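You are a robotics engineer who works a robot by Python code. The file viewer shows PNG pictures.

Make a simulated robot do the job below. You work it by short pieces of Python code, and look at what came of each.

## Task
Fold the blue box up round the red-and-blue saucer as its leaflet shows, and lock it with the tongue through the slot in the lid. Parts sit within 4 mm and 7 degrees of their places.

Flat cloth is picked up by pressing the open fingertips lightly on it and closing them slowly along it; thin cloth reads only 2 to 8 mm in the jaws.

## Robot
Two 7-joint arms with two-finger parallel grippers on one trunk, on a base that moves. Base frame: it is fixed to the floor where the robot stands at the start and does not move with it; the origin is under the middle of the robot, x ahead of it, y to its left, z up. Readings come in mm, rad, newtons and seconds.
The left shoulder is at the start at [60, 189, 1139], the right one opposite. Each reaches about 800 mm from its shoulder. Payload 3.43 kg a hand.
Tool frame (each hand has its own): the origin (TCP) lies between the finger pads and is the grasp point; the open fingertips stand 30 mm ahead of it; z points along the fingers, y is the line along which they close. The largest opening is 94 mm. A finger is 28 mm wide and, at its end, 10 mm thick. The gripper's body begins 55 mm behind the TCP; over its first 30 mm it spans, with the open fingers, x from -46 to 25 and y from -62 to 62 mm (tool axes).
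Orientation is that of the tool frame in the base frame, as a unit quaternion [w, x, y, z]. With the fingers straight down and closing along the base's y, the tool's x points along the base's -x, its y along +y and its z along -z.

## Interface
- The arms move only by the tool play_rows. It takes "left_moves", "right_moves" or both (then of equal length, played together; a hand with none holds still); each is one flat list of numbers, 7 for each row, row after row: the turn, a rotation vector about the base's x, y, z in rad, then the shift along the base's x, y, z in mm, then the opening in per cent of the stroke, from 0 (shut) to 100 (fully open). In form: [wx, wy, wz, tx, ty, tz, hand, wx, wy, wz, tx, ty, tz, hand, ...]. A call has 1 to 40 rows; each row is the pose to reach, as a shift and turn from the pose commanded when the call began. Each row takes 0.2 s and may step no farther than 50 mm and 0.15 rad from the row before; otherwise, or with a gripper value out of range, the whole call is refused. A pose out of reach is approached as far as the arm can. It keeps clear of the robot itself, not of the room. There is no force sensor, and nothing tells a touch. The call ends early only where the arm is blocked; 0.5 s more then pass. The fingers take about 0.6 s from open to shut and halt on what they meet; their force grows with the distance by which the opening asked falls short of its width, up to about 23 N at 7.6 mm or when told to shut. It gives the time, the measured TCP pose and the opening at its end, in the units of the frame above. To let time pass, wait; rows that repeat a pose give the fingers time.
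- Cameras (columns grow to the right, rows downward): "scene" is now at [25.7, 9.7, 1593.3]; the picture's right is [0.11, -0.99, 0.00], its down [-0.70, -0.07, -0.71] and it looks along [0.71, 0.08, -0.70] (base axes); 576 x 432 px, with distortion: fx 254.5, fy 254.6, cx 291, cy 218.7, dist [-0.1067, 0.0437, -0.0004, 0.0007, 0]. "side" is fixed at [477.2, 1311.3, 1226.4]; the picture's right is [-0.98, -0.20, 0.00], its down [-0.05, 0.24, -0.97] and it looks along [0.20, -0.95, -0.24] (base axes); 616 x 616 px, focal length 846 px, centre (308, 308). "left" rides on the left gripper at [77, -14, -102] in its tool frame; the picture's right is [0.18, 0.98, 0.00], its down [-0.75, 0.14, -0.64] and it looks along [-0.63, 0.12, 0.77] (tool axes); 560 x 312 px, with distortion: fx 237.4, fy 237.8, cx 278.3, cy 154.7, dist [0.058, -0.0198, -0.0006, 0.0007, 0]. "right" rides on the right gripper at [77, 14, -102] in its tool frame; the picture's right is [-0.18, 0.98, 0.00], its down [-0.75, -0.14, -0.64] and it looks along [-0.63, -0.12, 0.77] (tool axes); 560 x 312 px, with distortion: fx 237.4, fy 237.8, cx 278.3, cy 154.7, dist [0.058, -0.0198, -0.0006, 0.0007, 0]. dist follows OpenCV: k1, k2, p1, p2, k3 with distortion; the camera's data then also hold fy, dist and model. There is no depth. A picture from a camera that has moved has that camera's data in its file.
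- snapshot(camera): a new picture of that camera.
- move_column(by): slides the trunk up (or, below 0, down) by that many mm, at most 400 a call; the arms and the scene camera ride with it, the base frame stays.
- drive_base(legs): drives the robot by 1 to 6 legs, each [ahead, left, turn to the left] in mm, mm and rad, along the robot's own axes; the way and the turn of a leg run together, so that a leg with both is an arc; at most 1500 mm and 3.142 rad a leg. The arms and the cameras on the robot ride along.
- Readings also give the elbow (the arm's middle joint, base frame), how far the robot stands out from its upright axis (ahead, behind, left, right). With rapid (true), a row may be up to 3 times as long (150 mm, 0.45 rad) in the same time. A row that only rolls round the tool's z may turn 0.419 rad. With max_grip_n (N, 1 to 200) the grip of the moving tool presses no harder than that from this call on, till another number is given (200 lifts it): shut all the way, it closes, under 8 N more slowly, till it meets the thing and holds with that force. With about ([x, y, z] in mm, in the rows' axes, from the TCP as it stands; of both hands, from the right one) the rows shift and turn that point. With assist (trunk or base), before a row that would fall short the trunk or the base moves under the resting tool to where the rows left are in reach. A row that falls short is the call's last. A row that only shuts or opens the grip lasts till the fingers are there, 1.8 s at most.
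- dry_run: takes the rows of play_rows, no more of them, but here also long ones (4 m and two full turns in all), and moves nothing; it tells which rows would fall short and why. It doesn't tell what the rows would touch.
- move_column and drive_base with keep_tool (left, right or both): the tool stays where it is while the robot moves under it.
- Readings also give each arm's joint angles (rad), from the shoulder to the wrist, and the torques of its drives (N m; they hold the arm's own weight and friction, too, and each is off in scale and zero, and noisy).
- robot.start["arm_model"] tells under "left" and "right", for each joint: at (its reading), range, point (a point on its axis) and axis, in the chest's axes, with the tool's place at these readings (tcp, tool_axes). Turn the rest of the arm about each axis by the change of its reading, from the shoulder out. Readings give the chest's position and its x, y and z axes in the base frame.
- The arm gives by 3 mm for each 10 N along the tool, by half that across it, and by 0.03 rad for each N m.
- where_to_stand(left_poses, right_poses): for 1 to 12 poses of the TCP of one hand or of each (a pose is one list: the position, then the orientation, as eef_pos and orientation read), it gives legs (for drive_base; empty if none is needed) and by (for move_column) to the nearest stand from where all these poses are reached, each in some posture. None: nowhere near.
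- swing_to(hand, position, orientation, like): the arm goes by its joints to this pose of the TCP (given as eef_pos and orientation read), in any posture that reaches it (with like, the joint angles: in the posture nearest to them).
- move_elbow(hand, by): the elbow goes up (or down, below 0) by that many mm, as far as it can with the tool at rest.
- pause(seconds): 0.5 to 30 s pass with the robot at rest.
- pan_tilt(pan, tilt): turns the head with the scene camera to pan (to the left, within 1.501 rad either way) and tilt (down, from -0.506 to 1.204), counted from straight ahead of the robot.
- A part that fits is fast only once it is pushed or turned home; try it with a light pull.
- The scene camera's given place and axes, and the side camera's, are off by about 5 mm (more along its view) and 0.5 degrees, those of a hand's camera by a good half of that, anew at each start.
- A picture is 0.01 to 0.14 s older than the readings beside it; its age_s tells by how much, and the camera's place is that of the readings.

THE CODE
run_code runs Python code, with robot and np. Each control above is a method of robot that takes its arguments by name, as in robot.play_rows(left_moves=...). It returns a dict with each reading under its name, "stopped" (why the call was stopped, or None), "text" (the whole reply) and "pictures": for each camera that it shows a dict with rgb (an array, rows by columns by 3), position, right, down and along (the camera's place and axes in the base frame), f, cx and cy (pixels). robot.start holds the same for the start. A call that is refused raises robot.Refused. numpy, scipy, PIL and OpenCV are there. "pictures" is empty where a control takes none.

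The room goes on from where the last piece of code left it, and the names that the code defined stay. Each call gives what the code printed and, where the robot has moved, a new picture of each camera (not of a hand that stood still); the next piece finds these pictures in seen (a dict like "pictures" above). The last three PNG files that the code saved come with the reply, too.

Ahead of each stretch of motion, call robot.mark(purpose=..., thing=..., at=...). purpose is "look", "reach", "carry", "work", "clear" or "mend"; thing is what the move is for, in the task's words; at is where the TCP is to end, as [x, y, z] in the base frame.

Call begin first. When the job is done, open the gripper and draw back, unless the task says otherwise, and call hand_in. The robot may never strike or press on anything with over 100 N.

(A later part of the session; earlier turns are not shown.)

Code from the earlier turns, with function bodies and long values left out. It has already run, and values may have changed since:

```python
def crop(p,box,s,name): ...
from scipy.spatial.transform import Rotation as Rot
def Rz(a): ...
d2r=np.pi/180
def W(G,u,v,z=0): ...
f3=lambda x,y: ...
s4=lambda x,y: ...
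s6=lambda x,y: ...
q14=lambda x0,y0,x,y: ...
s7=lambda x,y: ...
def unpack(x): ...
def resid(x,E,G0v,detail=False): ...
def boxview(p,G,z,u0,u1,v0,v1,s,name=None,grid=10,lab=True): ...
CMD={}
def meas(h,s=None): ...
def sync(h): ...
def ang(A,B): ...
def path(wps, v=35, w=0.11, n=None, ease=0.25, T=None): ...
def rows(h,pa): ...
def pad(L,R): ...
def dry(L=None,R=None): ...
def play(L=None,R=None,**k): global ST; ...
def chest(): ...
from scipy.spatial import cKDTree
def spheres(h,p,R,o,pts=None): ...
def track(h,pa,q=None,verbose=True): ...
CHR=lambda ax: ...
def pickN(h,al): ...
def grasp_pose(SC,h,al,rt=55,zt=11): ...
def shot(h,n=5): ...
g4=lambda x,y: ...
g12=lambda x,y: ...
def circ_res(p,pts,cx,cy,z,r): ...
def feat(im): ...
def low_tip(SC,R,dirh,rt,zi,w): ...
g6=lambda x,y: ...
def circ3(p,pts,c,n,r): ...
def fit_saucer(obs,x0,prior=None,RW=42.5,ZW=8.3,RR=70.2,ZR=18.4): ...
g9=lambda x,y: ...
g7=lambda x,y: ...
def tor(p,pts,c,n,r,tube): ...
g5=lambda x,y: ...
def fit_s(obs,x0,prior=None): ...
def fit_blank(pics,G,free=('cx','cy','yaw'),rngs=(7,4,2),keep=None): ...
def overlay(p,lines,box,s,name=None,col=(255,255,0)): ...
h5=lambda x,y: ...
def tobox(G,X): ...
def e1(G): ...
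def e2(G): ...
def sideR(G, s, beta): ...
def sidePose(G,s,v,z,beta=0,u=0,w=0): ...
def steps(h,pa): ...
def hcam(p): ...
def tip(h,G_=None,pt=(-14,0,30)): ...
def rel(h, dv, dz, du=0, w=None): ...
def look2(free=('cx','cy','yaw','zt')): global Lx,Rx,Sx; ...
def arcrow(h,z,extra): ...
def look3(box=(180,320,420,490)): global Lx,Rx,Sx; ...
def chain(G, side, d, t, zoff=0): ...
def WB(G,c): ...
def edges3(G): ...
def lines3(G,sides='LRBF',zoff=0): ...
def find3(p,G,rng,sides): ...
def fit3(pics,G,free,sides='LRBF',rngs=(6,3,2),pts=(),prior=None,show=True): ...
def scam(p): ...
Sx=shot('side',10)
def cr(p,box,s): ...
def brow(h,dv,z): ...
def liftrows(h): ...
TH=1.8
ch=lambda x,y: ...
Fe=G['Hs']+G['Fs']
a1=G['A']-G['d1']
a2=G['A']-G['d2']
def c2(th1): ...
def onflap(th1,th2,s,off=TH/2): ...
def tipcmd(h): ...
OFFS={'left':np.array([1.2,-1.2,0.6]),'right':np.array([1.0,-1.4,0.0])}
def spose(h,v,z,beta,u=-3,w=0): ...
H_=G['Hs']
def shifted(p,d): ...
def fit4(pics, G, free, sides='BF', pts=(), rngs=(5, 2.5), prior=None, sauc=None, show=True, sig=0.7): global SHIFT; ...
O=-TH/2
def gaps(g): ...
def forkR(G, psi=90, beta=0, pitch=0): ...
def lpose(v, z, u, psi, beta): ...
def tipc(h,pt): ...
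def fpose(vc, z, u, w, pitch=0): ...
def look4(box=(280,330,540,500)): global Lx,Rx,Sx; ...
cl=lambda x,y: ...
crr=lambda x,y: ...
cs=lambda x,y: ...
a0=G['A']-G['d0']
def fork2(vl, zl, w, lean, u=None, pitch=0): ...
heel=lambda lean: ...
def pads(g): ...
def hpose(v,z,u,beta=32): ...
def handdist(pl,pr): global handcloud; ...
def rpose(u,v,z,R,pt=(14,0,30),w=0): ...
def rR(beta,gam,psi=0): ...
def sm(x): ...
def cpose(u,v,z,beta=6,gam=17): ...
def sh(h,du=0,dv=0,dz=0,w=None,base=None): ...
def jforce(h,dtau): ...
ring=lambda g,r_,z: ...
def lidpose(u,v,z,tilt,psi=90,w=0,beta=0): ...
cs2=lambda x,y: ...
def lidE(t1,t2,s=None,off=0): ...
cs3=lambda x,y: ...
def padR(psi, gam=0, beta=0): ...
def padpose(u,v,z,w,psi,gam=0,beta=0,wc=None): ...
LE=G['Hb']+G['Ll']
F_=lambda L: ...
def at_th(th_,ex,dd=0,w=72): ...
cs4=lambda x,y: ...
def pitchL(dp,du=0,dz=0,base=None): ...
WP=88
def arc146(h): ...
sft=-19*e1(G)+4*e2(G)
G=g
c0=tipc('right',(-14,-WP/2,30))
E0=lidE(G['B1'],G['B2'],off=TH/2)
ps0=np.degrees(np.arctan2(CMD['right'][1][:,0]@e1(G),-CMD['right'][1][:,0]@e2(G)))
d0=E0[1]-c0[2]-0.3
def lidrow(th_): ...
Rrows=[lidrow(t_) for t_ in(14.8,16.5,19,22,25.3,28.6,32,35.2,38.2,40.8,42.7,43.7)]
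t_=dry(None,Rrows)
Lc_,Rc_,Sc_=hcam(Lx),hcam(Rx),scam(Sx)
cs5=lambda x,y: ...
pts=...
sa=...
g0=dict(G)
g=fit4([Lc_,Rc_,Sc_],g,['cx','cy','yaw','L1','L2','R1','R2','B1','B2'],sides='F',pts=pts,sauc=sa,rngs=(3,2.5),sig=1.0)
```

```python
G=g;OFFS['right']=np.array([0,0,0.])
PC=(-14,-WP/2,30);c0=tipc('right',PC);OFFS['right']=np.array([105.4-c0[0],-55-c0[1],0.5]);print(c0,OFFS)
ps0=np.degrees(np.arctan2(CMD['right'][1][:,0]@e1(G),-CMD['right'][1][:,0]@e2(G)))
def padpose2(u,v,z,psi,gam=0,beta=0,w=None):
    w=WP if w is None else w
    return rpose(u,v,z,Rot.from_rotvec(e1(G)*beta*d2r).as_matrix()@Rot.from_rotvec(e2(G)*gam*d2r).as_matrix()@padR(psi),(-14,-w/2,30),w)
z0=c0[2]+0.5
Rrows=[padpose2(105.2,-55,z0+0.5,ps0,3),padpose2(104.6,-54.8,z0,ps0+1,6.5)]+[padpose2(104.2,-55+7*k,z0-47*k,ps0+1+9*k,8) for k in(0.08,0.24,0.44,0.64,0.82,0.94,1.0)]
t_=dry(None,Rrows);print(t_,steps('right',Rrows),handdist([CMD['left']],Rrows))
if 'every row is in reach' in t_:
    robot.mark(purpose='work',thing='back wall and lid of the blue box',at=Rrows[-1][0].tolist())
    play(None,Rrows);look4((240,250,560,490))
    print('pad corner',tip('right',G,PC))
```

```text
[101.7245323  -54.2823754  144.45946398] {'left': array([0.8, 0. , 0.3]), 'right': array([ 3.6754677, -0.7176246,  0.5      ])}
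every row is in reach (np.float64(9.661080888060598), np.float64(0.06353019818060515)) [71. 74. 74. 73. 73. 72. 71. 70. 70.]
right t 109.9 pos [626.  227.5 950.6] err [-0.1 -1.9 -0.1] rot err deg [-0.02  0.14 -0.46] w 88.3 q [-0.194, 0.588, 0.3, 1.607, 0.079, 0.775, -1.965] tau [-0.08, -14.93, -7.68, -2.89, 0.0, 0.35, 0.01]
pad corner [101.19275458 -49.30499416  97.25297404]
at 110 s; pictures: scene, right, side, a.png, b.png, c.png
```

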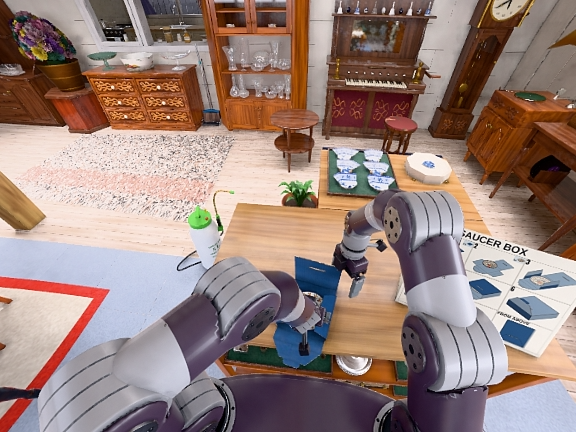

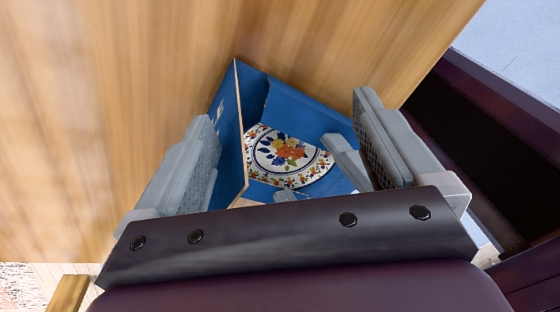

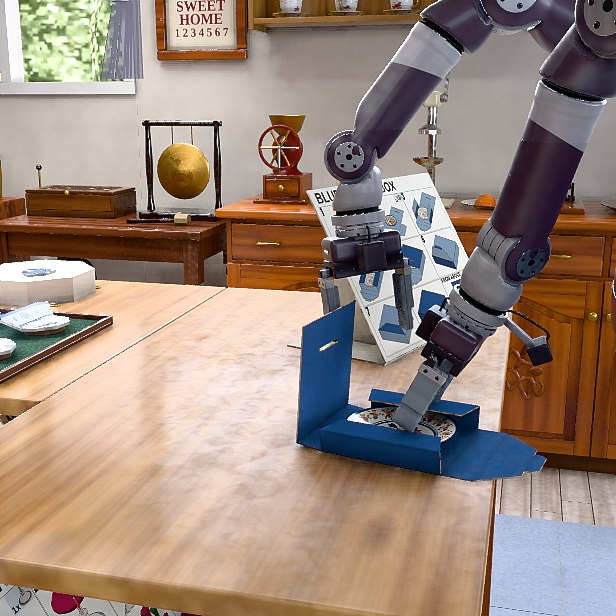

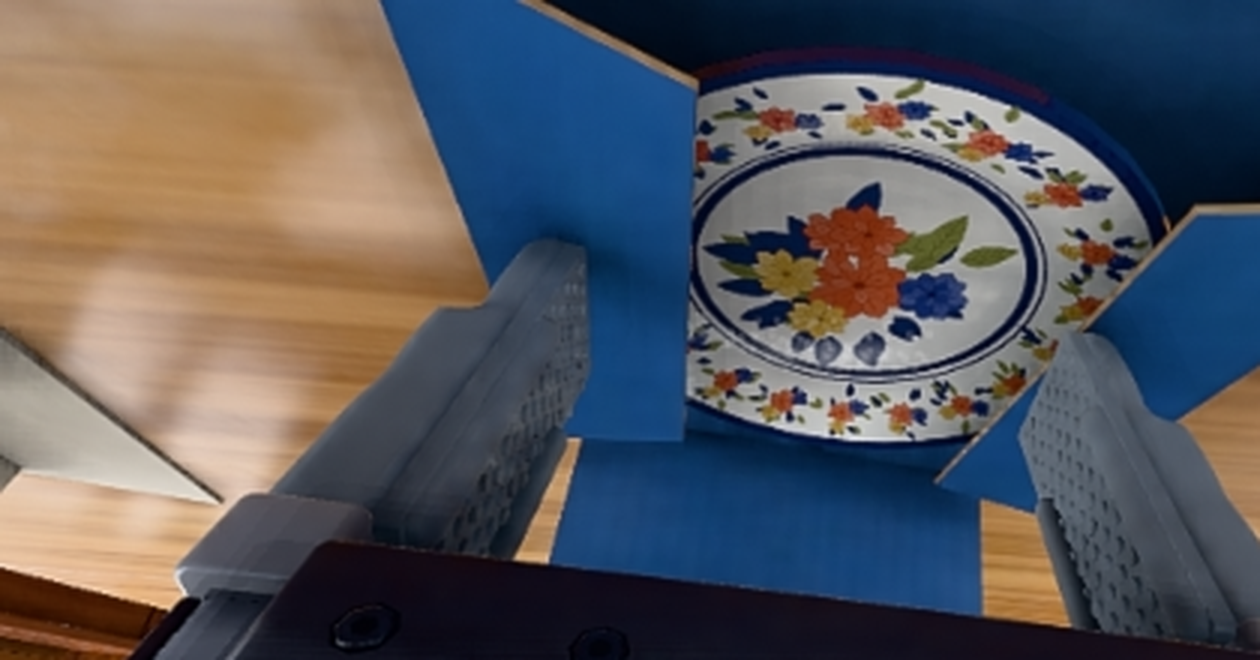

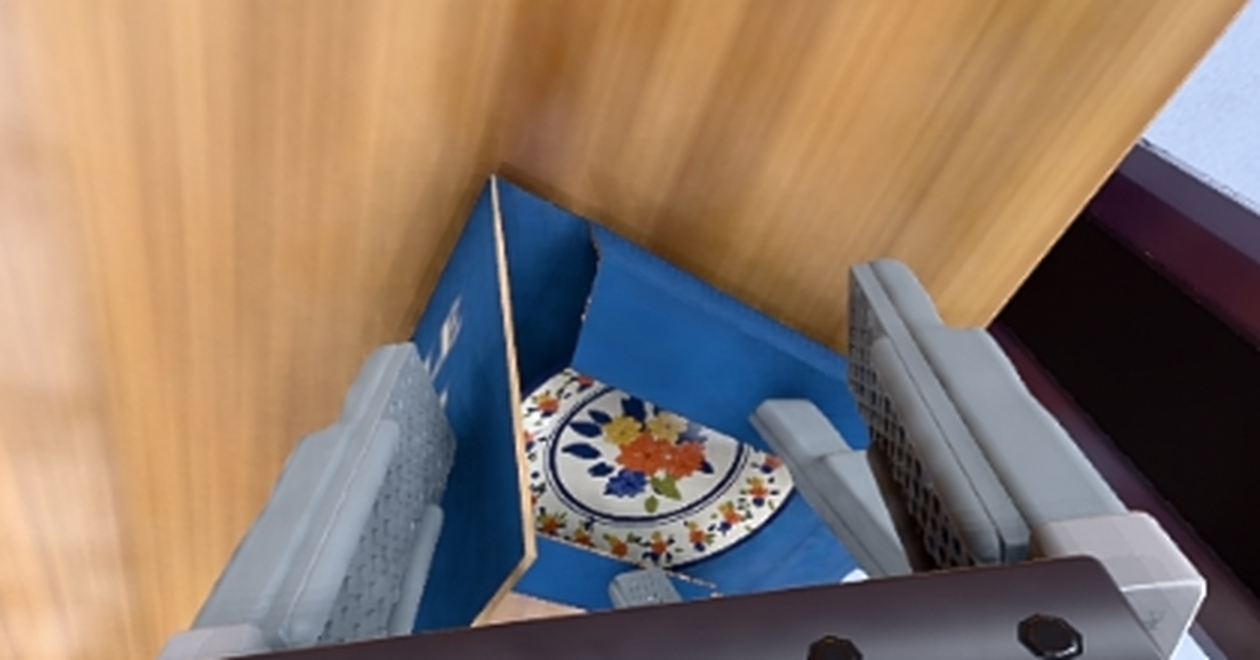

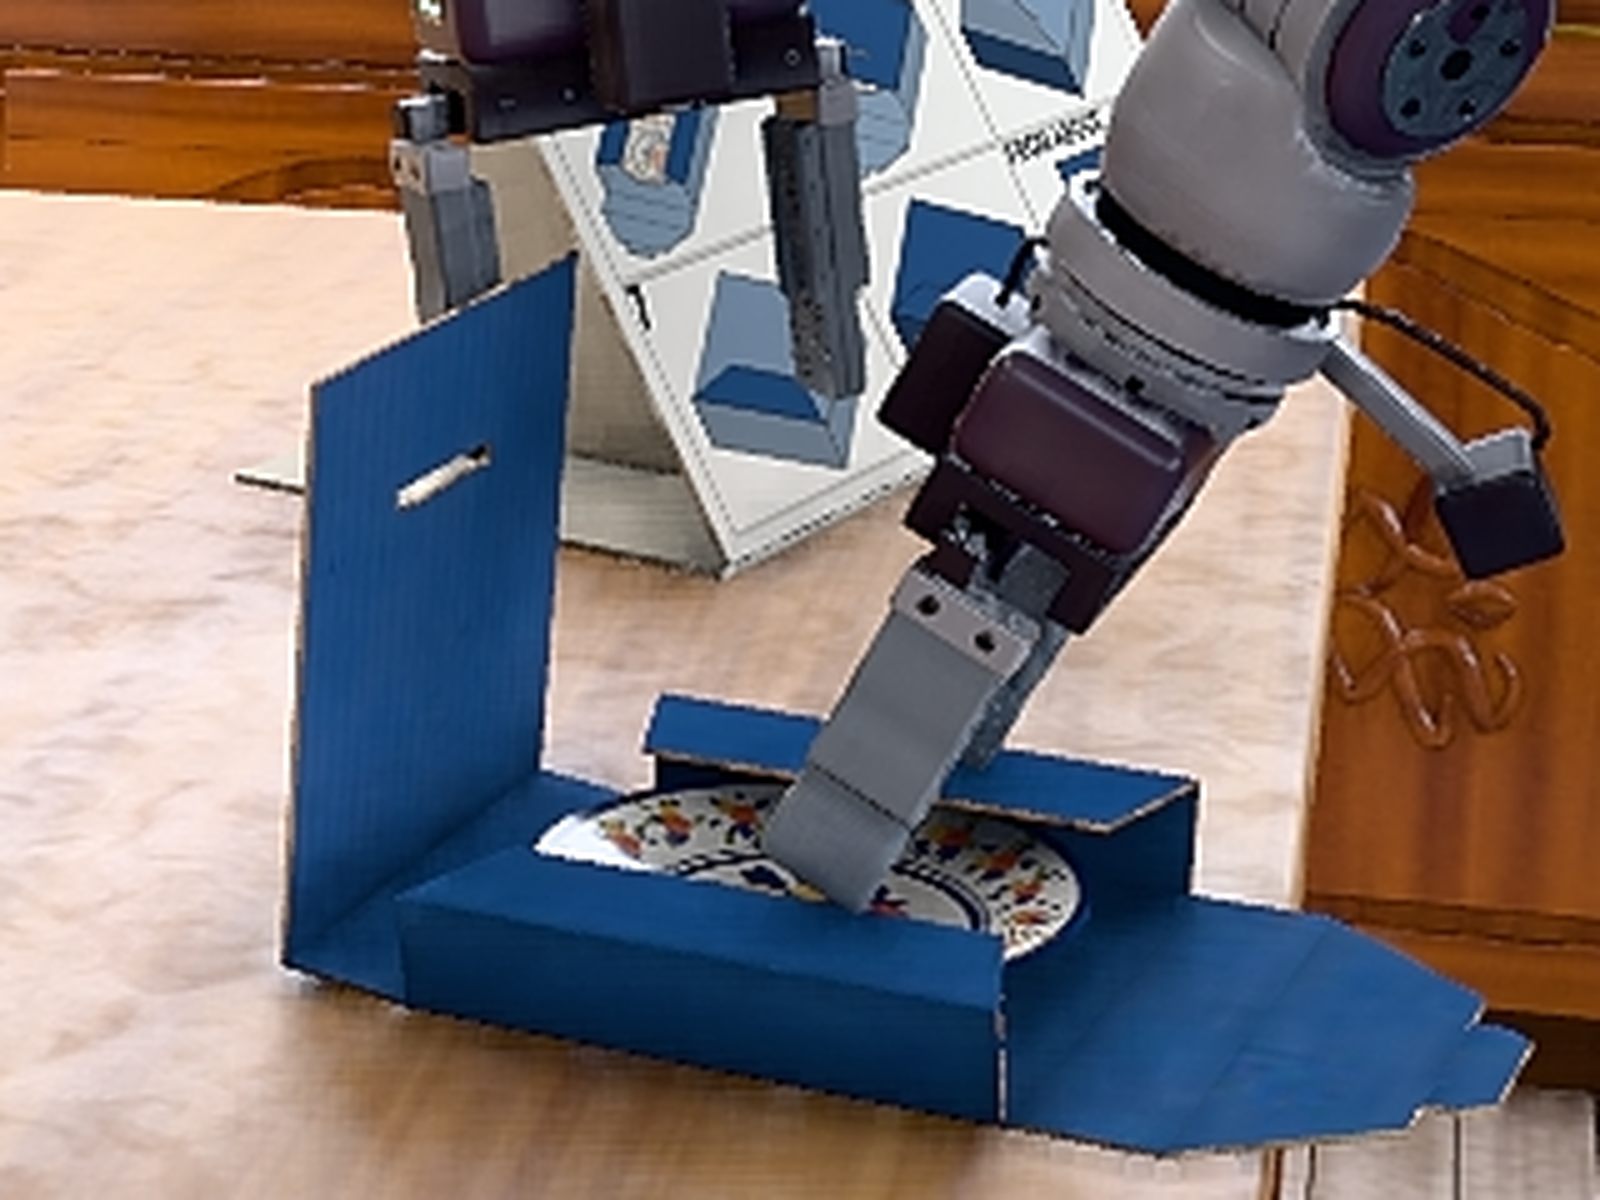

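```python
Sc_=scam(Sx);Rc_=hcam(Rx)
pts=[(Sc_,'B',(LE,G['Wb']),cs5(312,387)),(Sc_,'B',(LE,-G['Wb'],TH/2),cs5(577,253)),(Sc_,'B',(G['Hb'],G['Wb']),cs5(285,964)),(Sc_,'B',(G['Hb'],-G['Wb'],TH/2),cs5(540,771)),(Rc_,'B',(G['Hb'],-G['Wb']),crr(494,175)),(Rc_,'B',(LE,-G['Wb']),crr(531,560))]
g=fit4([Rc_,Sc_],G,['B1','B2'],sides='',pts=pts,rngs=(3,),sig=1.0);G=g
ca=tip('right',G,PC)+tobox(G,W(G,0,0)+SHIFT['right']);cc_=tipc('right',PC);print(ca,cc_)
hg=lidE(G['B1'],0,0);S_=np.hypot(ca[0]-hg[0],ca[2]-hg[1]);print('s',S_,lidE(G['B1'],G['B2'],S_,TH/2))
E0=lidE(G['B1'],G['B2'],S_,TH/2);OFFS['right']=np.array([E0[0]-cc_[0],-49-cc_[1],E0[1]-cc_[2]]);print(OFFS)
ps0+=10
b1s=np.array([5,8,13,19,26,33,40,46.5,52.5,58,62.5,66.5,69.5,71.3,72])
b2s=np.interp(b1s,[G['B1'],20,40,58,72],[G['B2'],80,73,70,70])
Rrows=[]
for b1,b2 in zip(b1s,b2s):
    E_=lidE(b1,b2,S_,TH/2);Rrows.append(padpose2(E_[0],-49,E_[1],np.interp(b1,[4,72],[ps0,58]),np.interp(b1,[4,40],[8,4]),np.interp(b1,[25,72],[0,6])))
Lrows=[pitchL(17*k) for k in(0.05,0.15,0.29,0.45,0.61,0.76,0.88,0.96,1.0)]
def lidclear(g,a):
    cb=tobox(g,handcloud('left',*a));pl_=np.array([chain(g,'B',d,t) for d in np.linspace(40,LE,40) for t in np.linspace(-75,75,40)]);return cKDTree(cb).query(pl_)[0].min().round()
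Lp,Rp=pad(Lrows,Rrows)
print('lid-left',[lidclear({**G,'B1':b1,'B2':b2},a) for b1,b2,a in zip(b1s,b2s,Lp)])
print(dry(Lrows,Rrows),steps('right',Rrows),handdist(Lrows,Rrows));r=track('right',Rrows);r=track('left',Lrows)
```

```text
B1=5.1±0.8 B2=88.2±0.9 [0, 0] rms 0.31 shifts [ 1.1 -0.2 -0.2  0.1  0.   0. ]
point residuals [(0.2, -0.3), (-0.4, -0.1), (-0.3, 0.6), (-0.5, -0.4), (-0.5, -0.1), (0.1, -0.0)]
[102.30231747 -49.20008683  97.05529195] [100.5245323  -47.2823754   97.45946398]
s 93.41950218237162 [102.58720513  97.07371142]
{'left': array([0.8, 0. , 0.3]), 'right': array([ 2.06267282, -1.7176246 , -0.38575256])}
lid-left [np.float64(103.0), np.float64(102.0), np.float64(101.0), np.float64(98.0), np.float64(94.0), np.float64(89.0), np.float64(83.0), np.float64(75.0), np.float64(63.0), np.float64(50.0), np.float64(40.0), np.float64(32.0), np.float64(28.0), np.float64(26.0), np.float64(24.0)]
every row is in reach (np.float64(9.622838073553709), np.float64(0.035241011964660965)) [71. 71. 72. 73. 71. 69. 66. 62. 59. 56. 54. 49. 43. 40. 39.]
0 [-0.2   0.59  0.3   1.6   0.08  0.77 -1.97] err 0.0 leaf 137 (0)
1 [-0.2   0.58  0.3   1.62  0.08  0.76 -1.98] err 0.0 leaf 139 (0)
2 [-0.21  0.56  0.31  1.64  0.07  0.75 -1.99] err 0.0 leaf 142 (0)
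3 [-0.21  0.53  0.32  1.67  0.07  0.73 -2.  ] err 0.0 leaf 146 (0)
4 [-0.22  0.5   0.33  1.7   0.07  0.69 -2.02] err 0.0 leaf 151 (0)
5 [-0.22  0.46  0.35  1.75  0.08  0.65 -2.06] err 0.0 leaf 155 (0)
6 [-0.23  0.43  0.37  1.79  0.1   0.6  -2.11] err 0.0 leaf 159 (0)
7 [-0.23  0.4   0.39  1.83  0.13  0.57 -2.16] err 0.0 leaf 162 (0)
8 [-0.23  0.38  0.4   1.86  0.16  0.54 -2.21] err 0.0 leaf 165 (0)
9 [-0.23  0.37  0.42  1.88  0.2   0.51 -2.26] err 0.0 leaf 167 (0)
10 [-0.23  0.35  0.44  1.9   0.23  0.48 -2.31] err 0.0 leaf 168 (0)
11 [-0.23  0.34  0.46  1.92  0.26  0.46 -2.35] err 0.0 leaf 170 (0)
12 [-0.24  0.34  0.47  1.93  0.28  0.44 -2.39] err 0.0 leaf 170 (0)
13 [-0.24  0.33  0.48  1.93  0.3   0.43 -2.41] err 0.0 leaf 170 (0)
14 [-0.24  0.33  0.49  1.94  0.31  0.42 -2.42] err 0.0 leaf 171 (0)
14 [-0.24  0.33  0.49  1.94  0.31  0.42 -2.42] err 0.0 leaf 171 (0)
min leaf 137 max err 0.0
0 [-0.7  -0.18  1.52  1.43 -1.79  0.24  2.27] err 0.0 leaf 245 (16)
1 [-0.71 -0.23  1.59  1.4  -1.82  0.26  2.31] err 0.0 leaf 246 (16)
2 [-0.73 -0.29  1.66  1.38 -1.89  0.3   2.4 ] err 0.0 leaf 246 (16)
3 [-0.75 -0.28  1.66  1.41 -2.06  0.36  2.58] err 0.0 leaf 247 (16)
4 [-0.77 -0.27  1.66  1.44 -2.17  0.43  2.71] err 0.0 leaf 247 (16)
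5 [-0.79 -0.25  1.66  1.46 -2.24  0.5   2.8 ] err 0.0 leaf 248 (16)
6 [-0.81 -0.24  1.66  1.48 -2.28  0.55  2.86] err 0.0 leaf 248 (16)
7 [-0.82 -0.22  1.66  1.48 -2.3   0.59  2.9 ] err 0.0 leaf 248 (16)
8 [-0.82 -0.22  1.66  1.49 -2.31  0.61  2.91] err 0.0 leaf 249 (16)
8 [-0.82 -0.22  1.66  1.49 -2.31  0.61  2.91] err 0.0 leaf 249 (16)
min leaf 245 max err 0.0
at 110 s; pictures: scene, side
```

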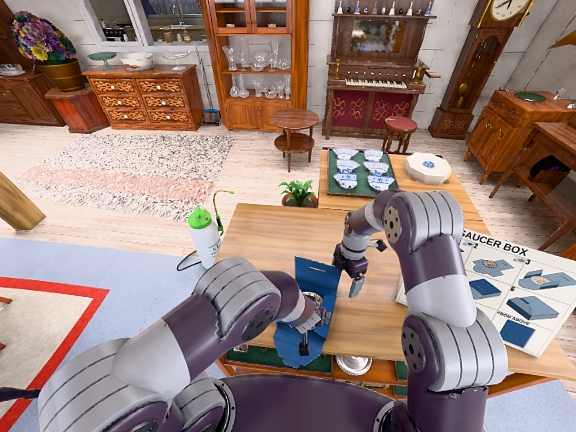

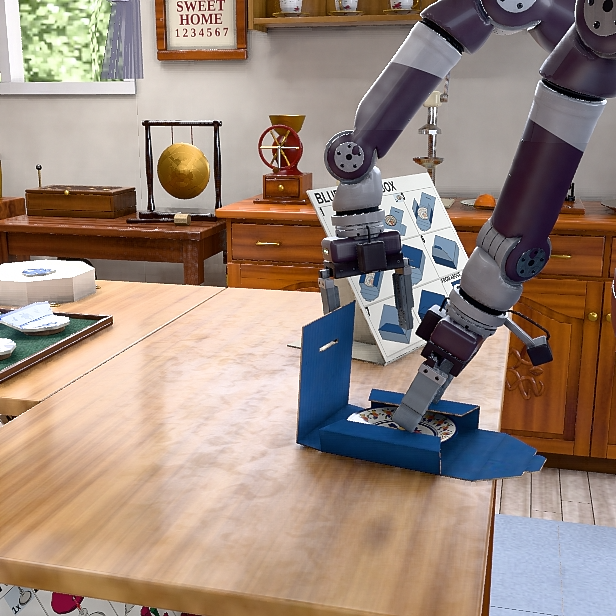

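```python
Rrows=[]
for b1,b2 in zip(b1s,b2s):
    E_=lidE(b1,b2,S_,TH/2);Rrows.append(padpose2(E_[0],-49,E_[1],np.interp(b1,[4,72],[ps0,58]),np.interp(b1,[4,72],[8,-2]),np.interp(b1,[25,72],[0,2])))
hd=handdist(Lrows,Rrows);t_=dry(Lrows,Rrows);print(t_,hd)
if 'every row is in reach' in t_ and hd.min()>20:
    robot.mark(purpose='work',thing='back wall and lid of the blue box',at=Rrows[-1][0].tolist())
    play(Lrows,Rrows);look4((280,290,580,490))
    print('pad corner',tip('right',G,PC))
```

```text
every row is in reach [71. 71. 72. 72. 71. 68. 66. 62. 59. 56. 53. 49. 43. 40. 39.]
left t 113.3 pos [531.  334.8 882. ] err [-0.3 -1.9  0.6] rot err deg [-0.09 -0.04 -0.08] w 94.0 q [-0.834, -0.197, 1.66, 1.471, -2.306, 0.618, 2.923] tau [-0.12, -5.66, -6.24, -1.9, -0.16, 0.39, -0.13]
right t 113.3 pos [542.4 242.9 939.7] err [-0.1 -2.5  1.1] rot err deg [ 0.05  0.06 -0.39] w 88.3 q [-0.309, 0.298, 0.499, 1.995, 0.045, 0.3, -2.098] tau [0.47, -10.62, -6.58, -2.13, 0.01, 0.15, -0.06]
pad corner [ 10.60424065 -49.83566423  91.30384936]
at 113 s; pictures: scene, right, left, side, a.png, b.png, c.png
```

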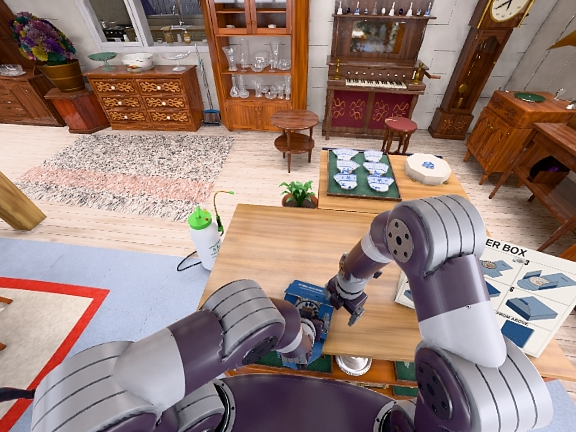

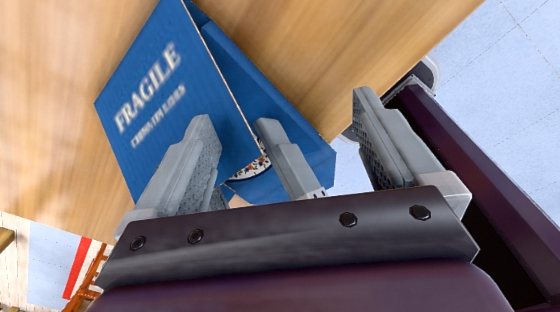

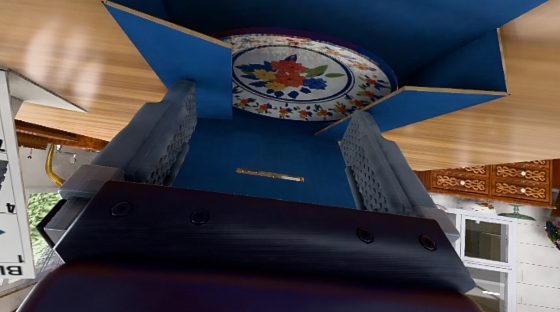

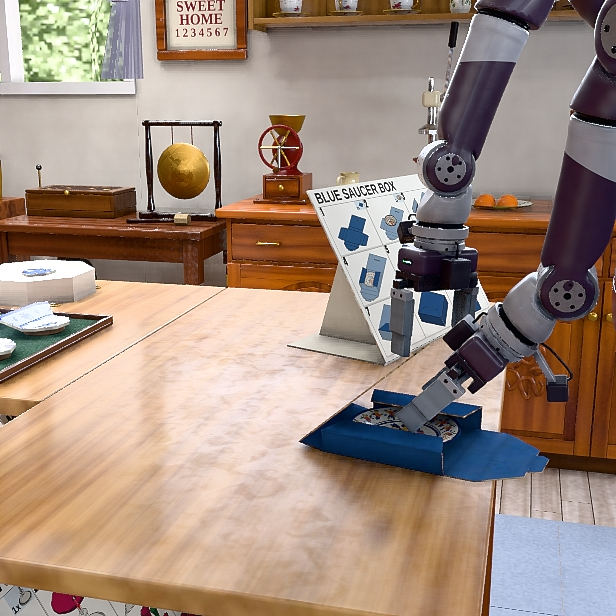

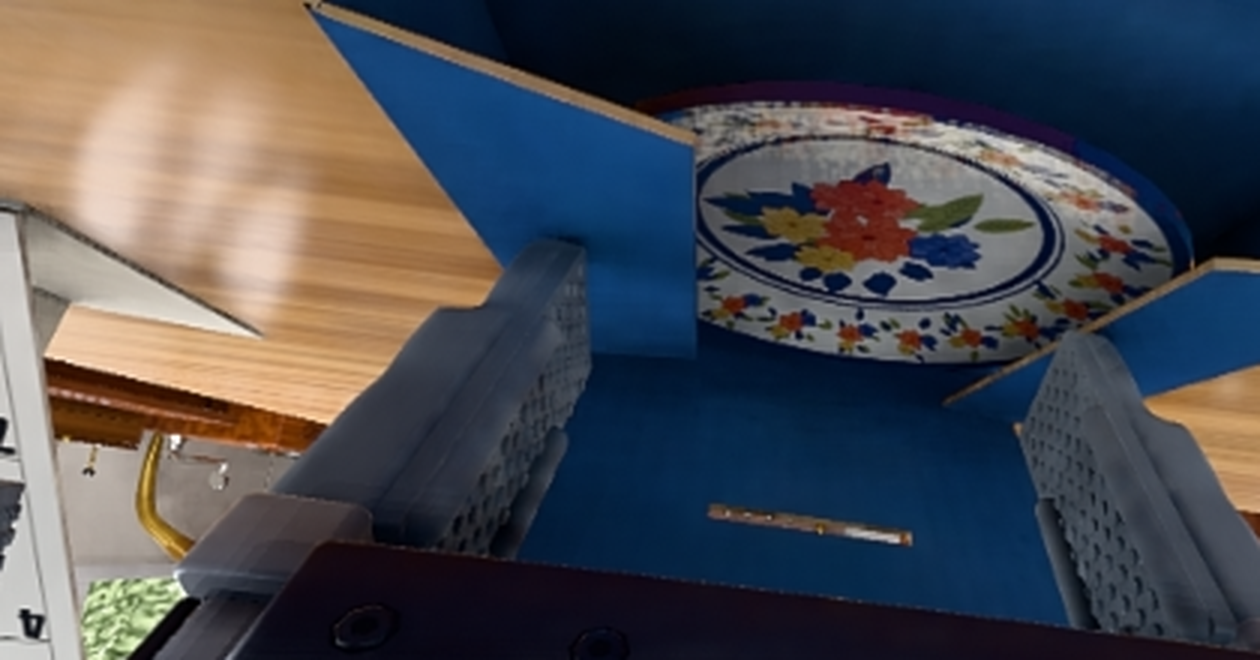

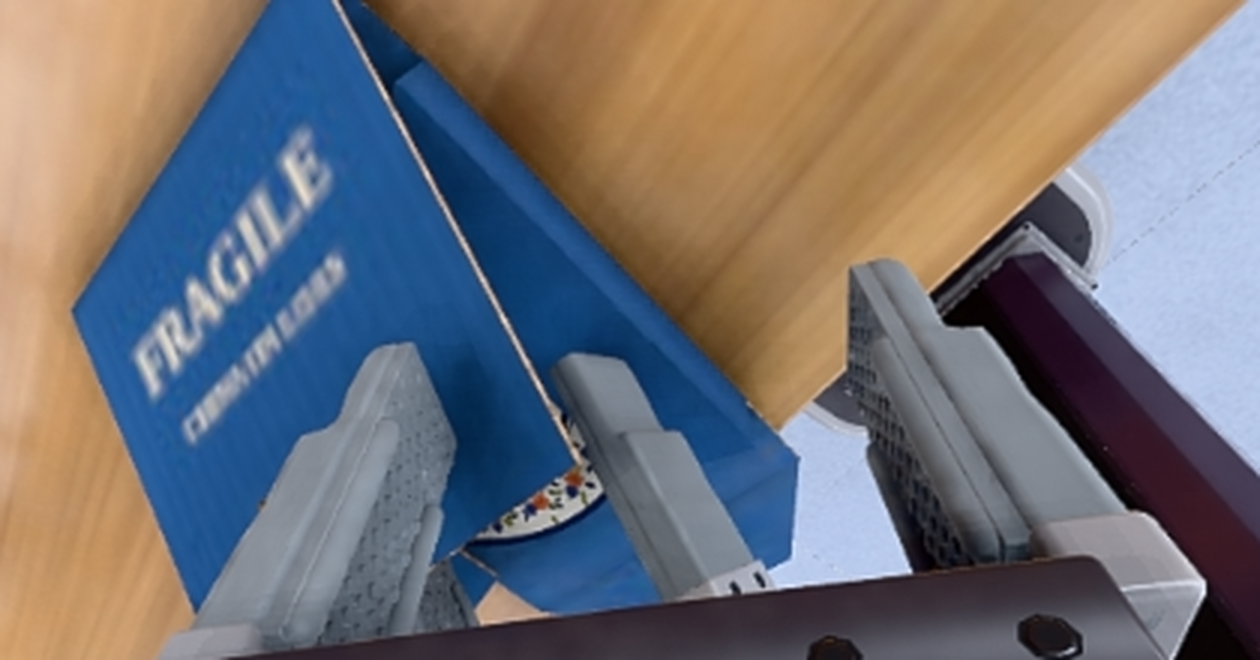

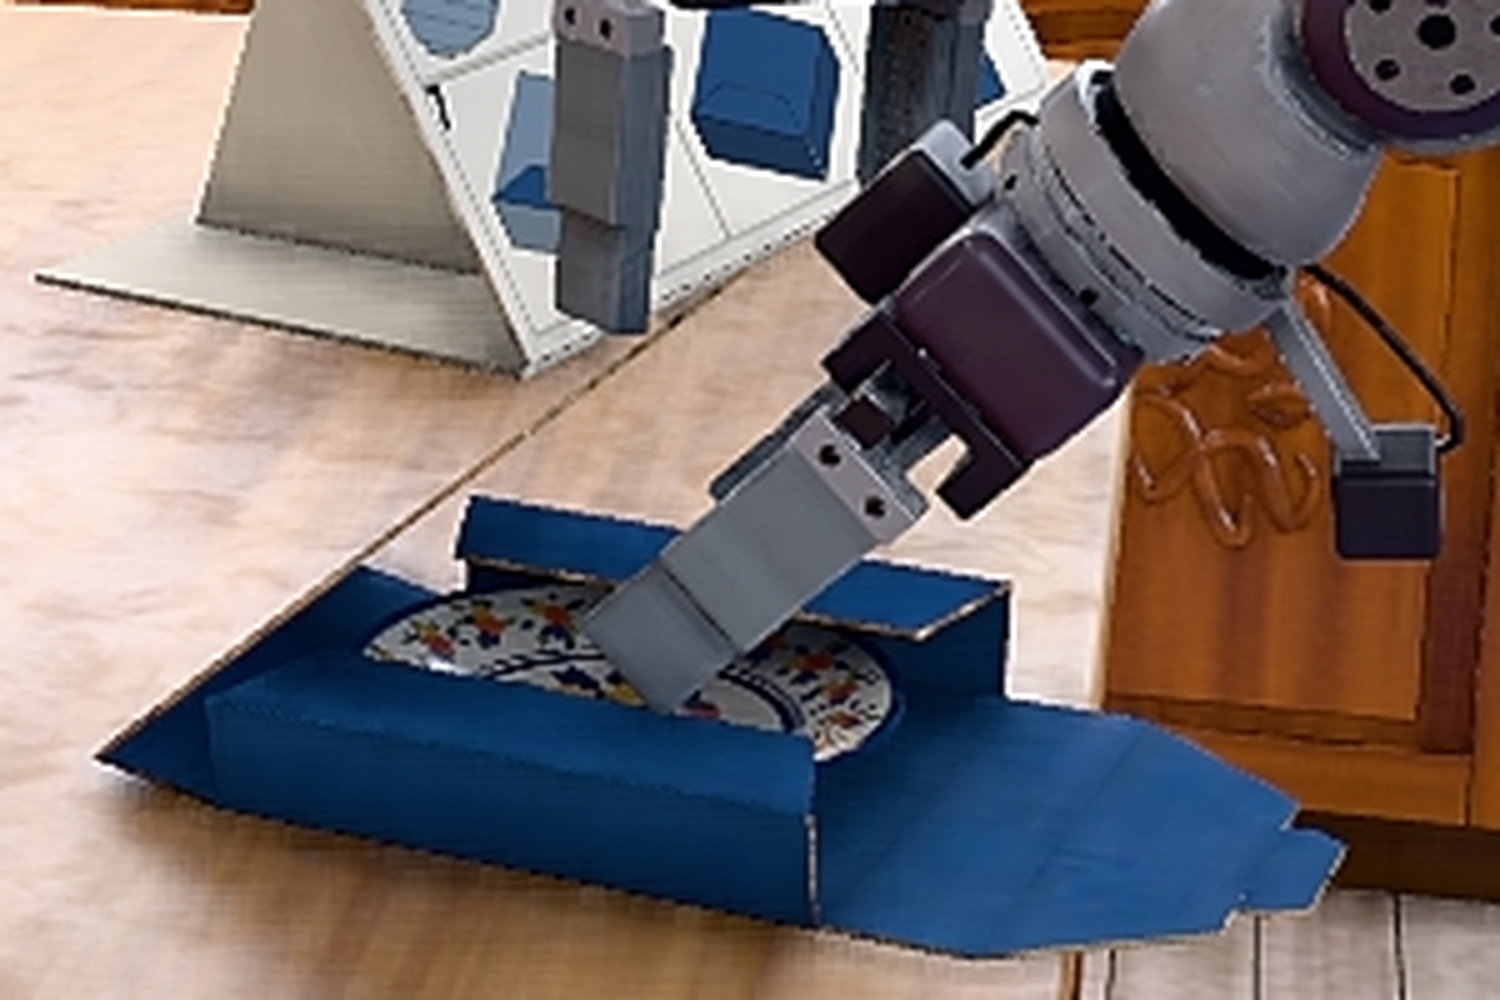

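```python
Lc_,Rc_,Sc_=hcam(Lx),hcam(Rx),scam(Sx)
cs6=lambda x,y:(280+x/5-.5,290+y/5-.5)
pts=[(Lc_,'R',(Fe,-a2),cl(695,140)),(Lc_,'R',(H_,-a1),cl(315,3)),(Lc_,'L',(Fe,-a2),cl(1213,263)),(Lc_,'L',(Fe,a2),cl(945,404)),(Lc_,'R',(Fe,a2,O),cl(696,358)),(Lc_,'L',(H_,-a1),(507,93.5)),(Lc_,'L',(0,-a0),(499,29)),
(Rc_,'B',(G['Hb'],G['Wb'],O),crr(73,314)),(Rc_,'B',(LE,-G['Wb'],O),crr(577,464)),(Rc_,'R',(0,a0,O),crr(424,61)),(Rc_,'F',(G['Hf'],-G['Wf']),crr(798,458)),
(Sc_,'L',(H_,a1,O),cs6(206,700)),(Sc_,'L',(H_,-a1),cs6(811,817)),(Sc_,'R',(Fe,a2),cs6(457,553)),(Sc_,'R',(H_,a1,O),cs6(469,496)),(Sc_,'R',(H_,-a1),cs6(1008,585)),(Sc_,'B',(G['Hb'],G['Wb']),cs6(96,759)),(Sc_,'B',(G['Hb'],-G['Wb'],TH/2),cs6(360,566))]
g0=dict(G);g0.update(B1=13,B2=128)
g=fit4([Lc_,Rc_,Sc_],g0,['cx','cy','yaw','L1','L2','R1','R2','B1','B2'],sides='',pts=pts,rngs=(5,),sig=1.0,show=False)
g=fit4([Lc_,Rc_,Sc_],g,['cx','cy','yaw','L1','L2','R1','R2','B1','B2'],sides='F',pts=pts,rngs=(3,2.5),sig=1.0)
print('moved',tobox(G,W(g,0,0,0)).round(1),(g['yaw']-G['yaw'])/d2r,'edge',np.round(chain(g,'B',178.2,0),1));pads(g)
print('flap edges',np.round(chain(g,'L',Fe,0,O),1),np.round(chain(g,'R',Fe,0,O),1))
ca=tip('right',g,PC)+tobox(g,W(g,0,0)+SHIFT['right']);hg=lidE(g['B1'],0,0);S_=np.hypot(ca[0]-hg[0],ca[2]-hg[1]);print('corner',ca,'s',S_,lidE(g['B1'],g['B2'],S_,TH/2))
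overlay(Sc_,lines3(g),(280,310,580,490),4.5,'c.png');overlay(shifted(Rc_,SHIFT['right']),lines3(g),(70,0,400,220),3.5,'b.png')
```

```text
cx=565.9±0.4 cy=335.8±0.6 yaw=-0.2656±0.002 L1=77.3±0.7 L2=102.2±0.8 R1=83.9±1.1 R2=98.5±1.0 B1=9.3±0.9 B2=128.7±0.9 [2, 8, 45] rms 0.57 shifts [ 0.1 -1.1  1.2  0.3  0.   0.3 -0.   0.1  0. ]
point residuals [(-0.1, 0.1), (-0.2, 0.7), (-0.1, 0.2), (0.0, -0.6), (0.9, -0.1), (0.3, -0.0), (-0.4, -3.3), (0.1, -1.1), (0.0, 0.1), (-0.1, 0.1), (0.1, 0.1), (0.1, -0.2), (-0.9, -1.2), (-0.4, -0.0), (1.0, -0.5), (0.4, -0.8), (-0.5, -0.2), (-1.6, -0.7)]
moved [-2.8  0.3  0. ] -0.6177165072067109 edge [ -1.7   0.  103.8]
pads [-24.9  36.3  31.4] [-19.7 -57.6  31.6]
flap edges [ 0.  41.3 31.5] [  0.  -37.9  30.1]
corner [ 14.21476975 -49.93222697  91.62430492] s 126.0130936510871 [13.74011061 91.11256446]
at 113 s; pictures: c.png, b.png
```

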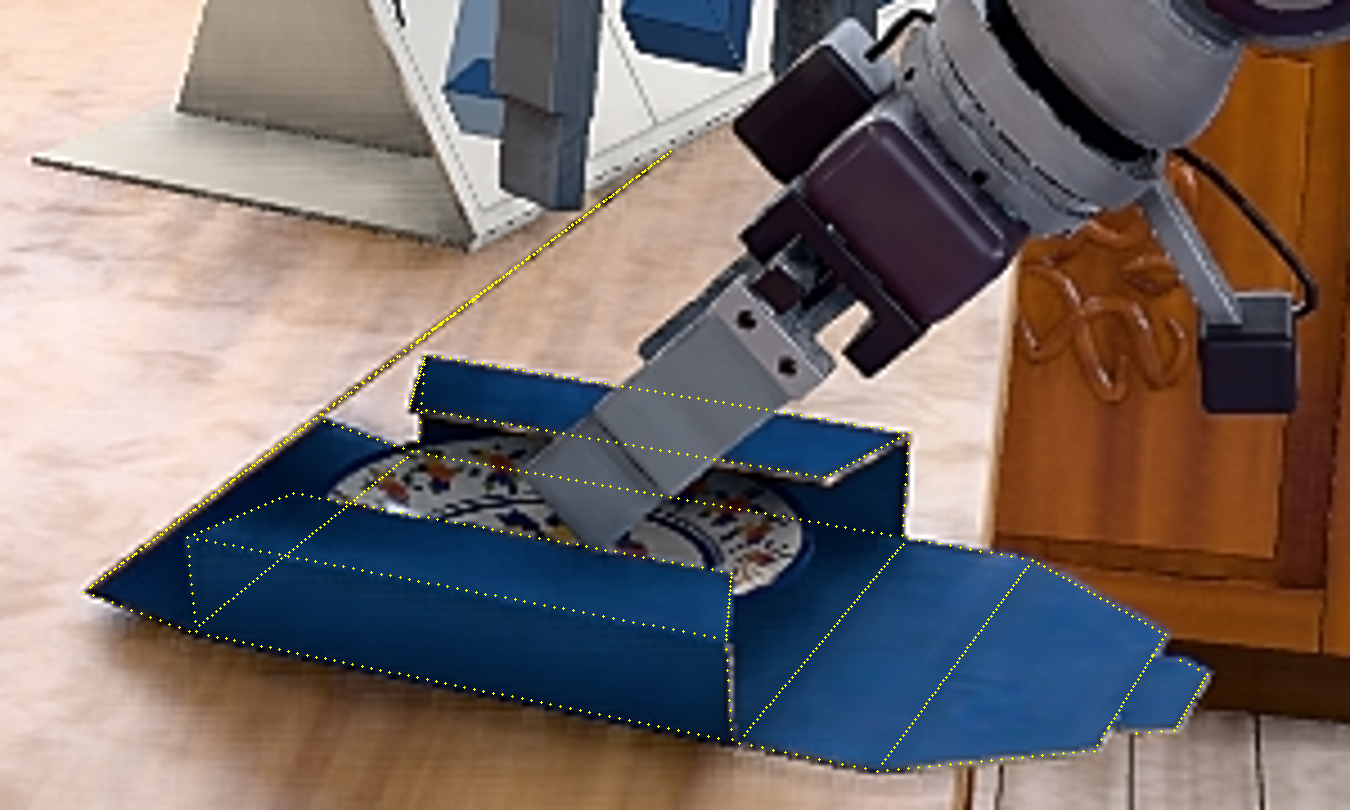

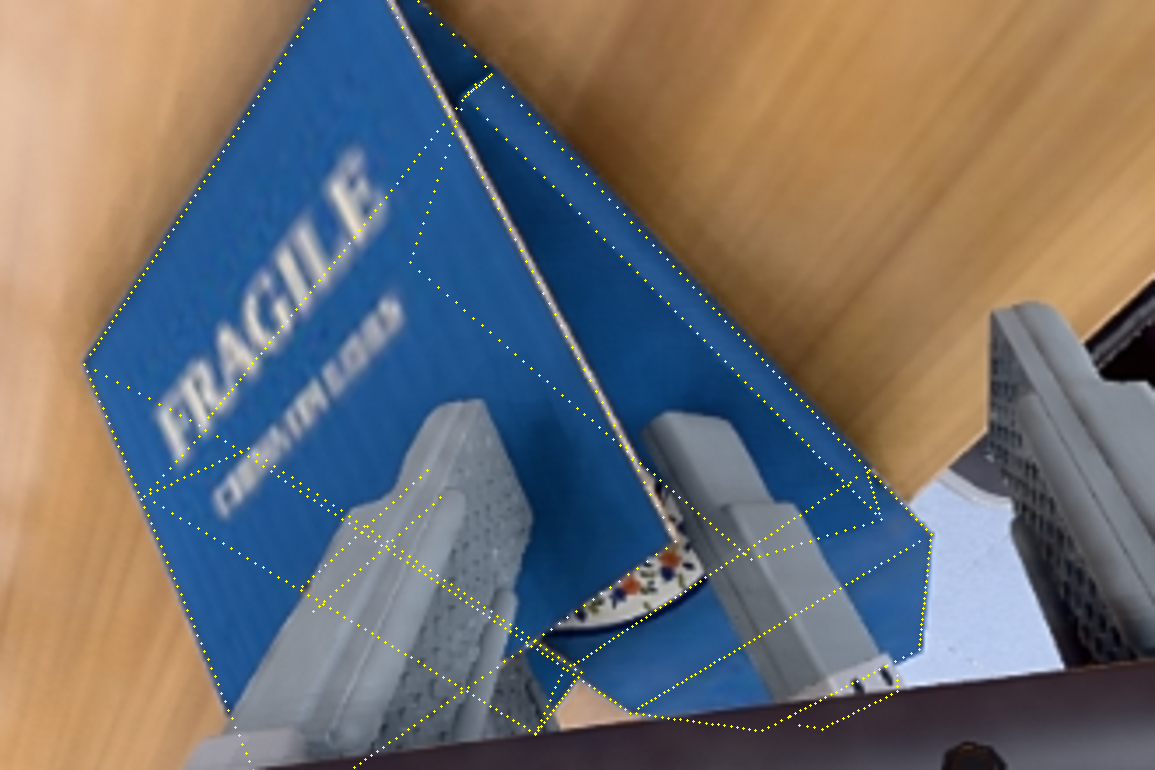

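```python
G=g;cc_=tipc('right',PC);E0=lidE(G['B1'],G['B2'],S_,TH/2)
OFFS['right']=np.array([E0[0]-cc_[0],-50-cc_[1],E0[1]-cc_[2]]);print(OFFS)
ps0=np.degrees(np.arctan2(CMD['right'][1][:,0]@e1(G),-CMD['right'][1][:,0]@e2(G)))
Ea=lidE(4,128.5,72,TH/2);Eb=lidE(10,129,72,TH/2);print(E0,Ea,Eb,ps0)
P_=[E0+k*(Ea-E0) for k in(0.07,0.22,0.42,0.62,0.8,0.93,1.0)]+[Ea+k*(Eb-Ea) for k in(0.45,0.85,1.0)]
Rrows=[padpose2(p_[0],-50,p_[1],ps0,-2,2) for p_ in P_]
Lrows=[CMD['left']]*8+[sh('left',du=a_,dz=b_) for a_,b_ in((0,1.5),(-0.5,5),(-1.5,10),(-3,15),(-5,19.5),(-7,23),(-8,25))]
t_=dry(Lrows,Rrows);hd=handdist(Lrows,Rrows);print(t_,hd,lidclear(G,Lrows[-1]))
if 'every row is in reach' in t_ and hd.min()>20:
    robot.mark(purpose='work',thing='lid of the blue box (takes over the side flaps)',at=Rrows[-1][0].tolist())
    play(Lrows,Rrows);look4((280,290,580,490))
    print('pad corner',tip('right',G,PC))
```

```text
{'left': array([0.8, 0. , 0.3]), 'right': array([ 0.64998643, -2.52887888,  0.9159041 ])}
[13.74011061 91.11256446] [59.12515242 56.84277062] [52.94386482 54.41844273] 58.56752518177734
every row is in reach [39. 40. 42. 46. 52. 56. 59. 56. 54. 53. 52. 52. 50. 50. 49.] 25.0
left t 116.7 pos [523.1 336.4 906.7] err [-0.5 -2.4  0.3] rot err deg [-0.08  0.06 -0.09] w 94.1 q [-0.857, -0.264, 1.564, 1.62, -2.264, 0.611, 2.897] tau [-0.16, -5.95, -7.47, -2.67, -0.06, 0.79, -0.09]
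right t 116.7 pos [580.9 232.5 902.6] err [ 0.6 -2.7  0.7] rot err deg [ 0.23 -0.12 -0.23] w 88.2 q [-0.251, 0.457, 0.522, 1.824, 0.059, 0.291, -2.166] tau [-0.19, -12.23, -6.6, -1.79, 0.03, 0.21, -0.09]
pad corner [ 53.82626772 -49.81833572  54.40323559]
at 117 s; pictures: scene, right, left, side, a.png, b.png, c.png
```

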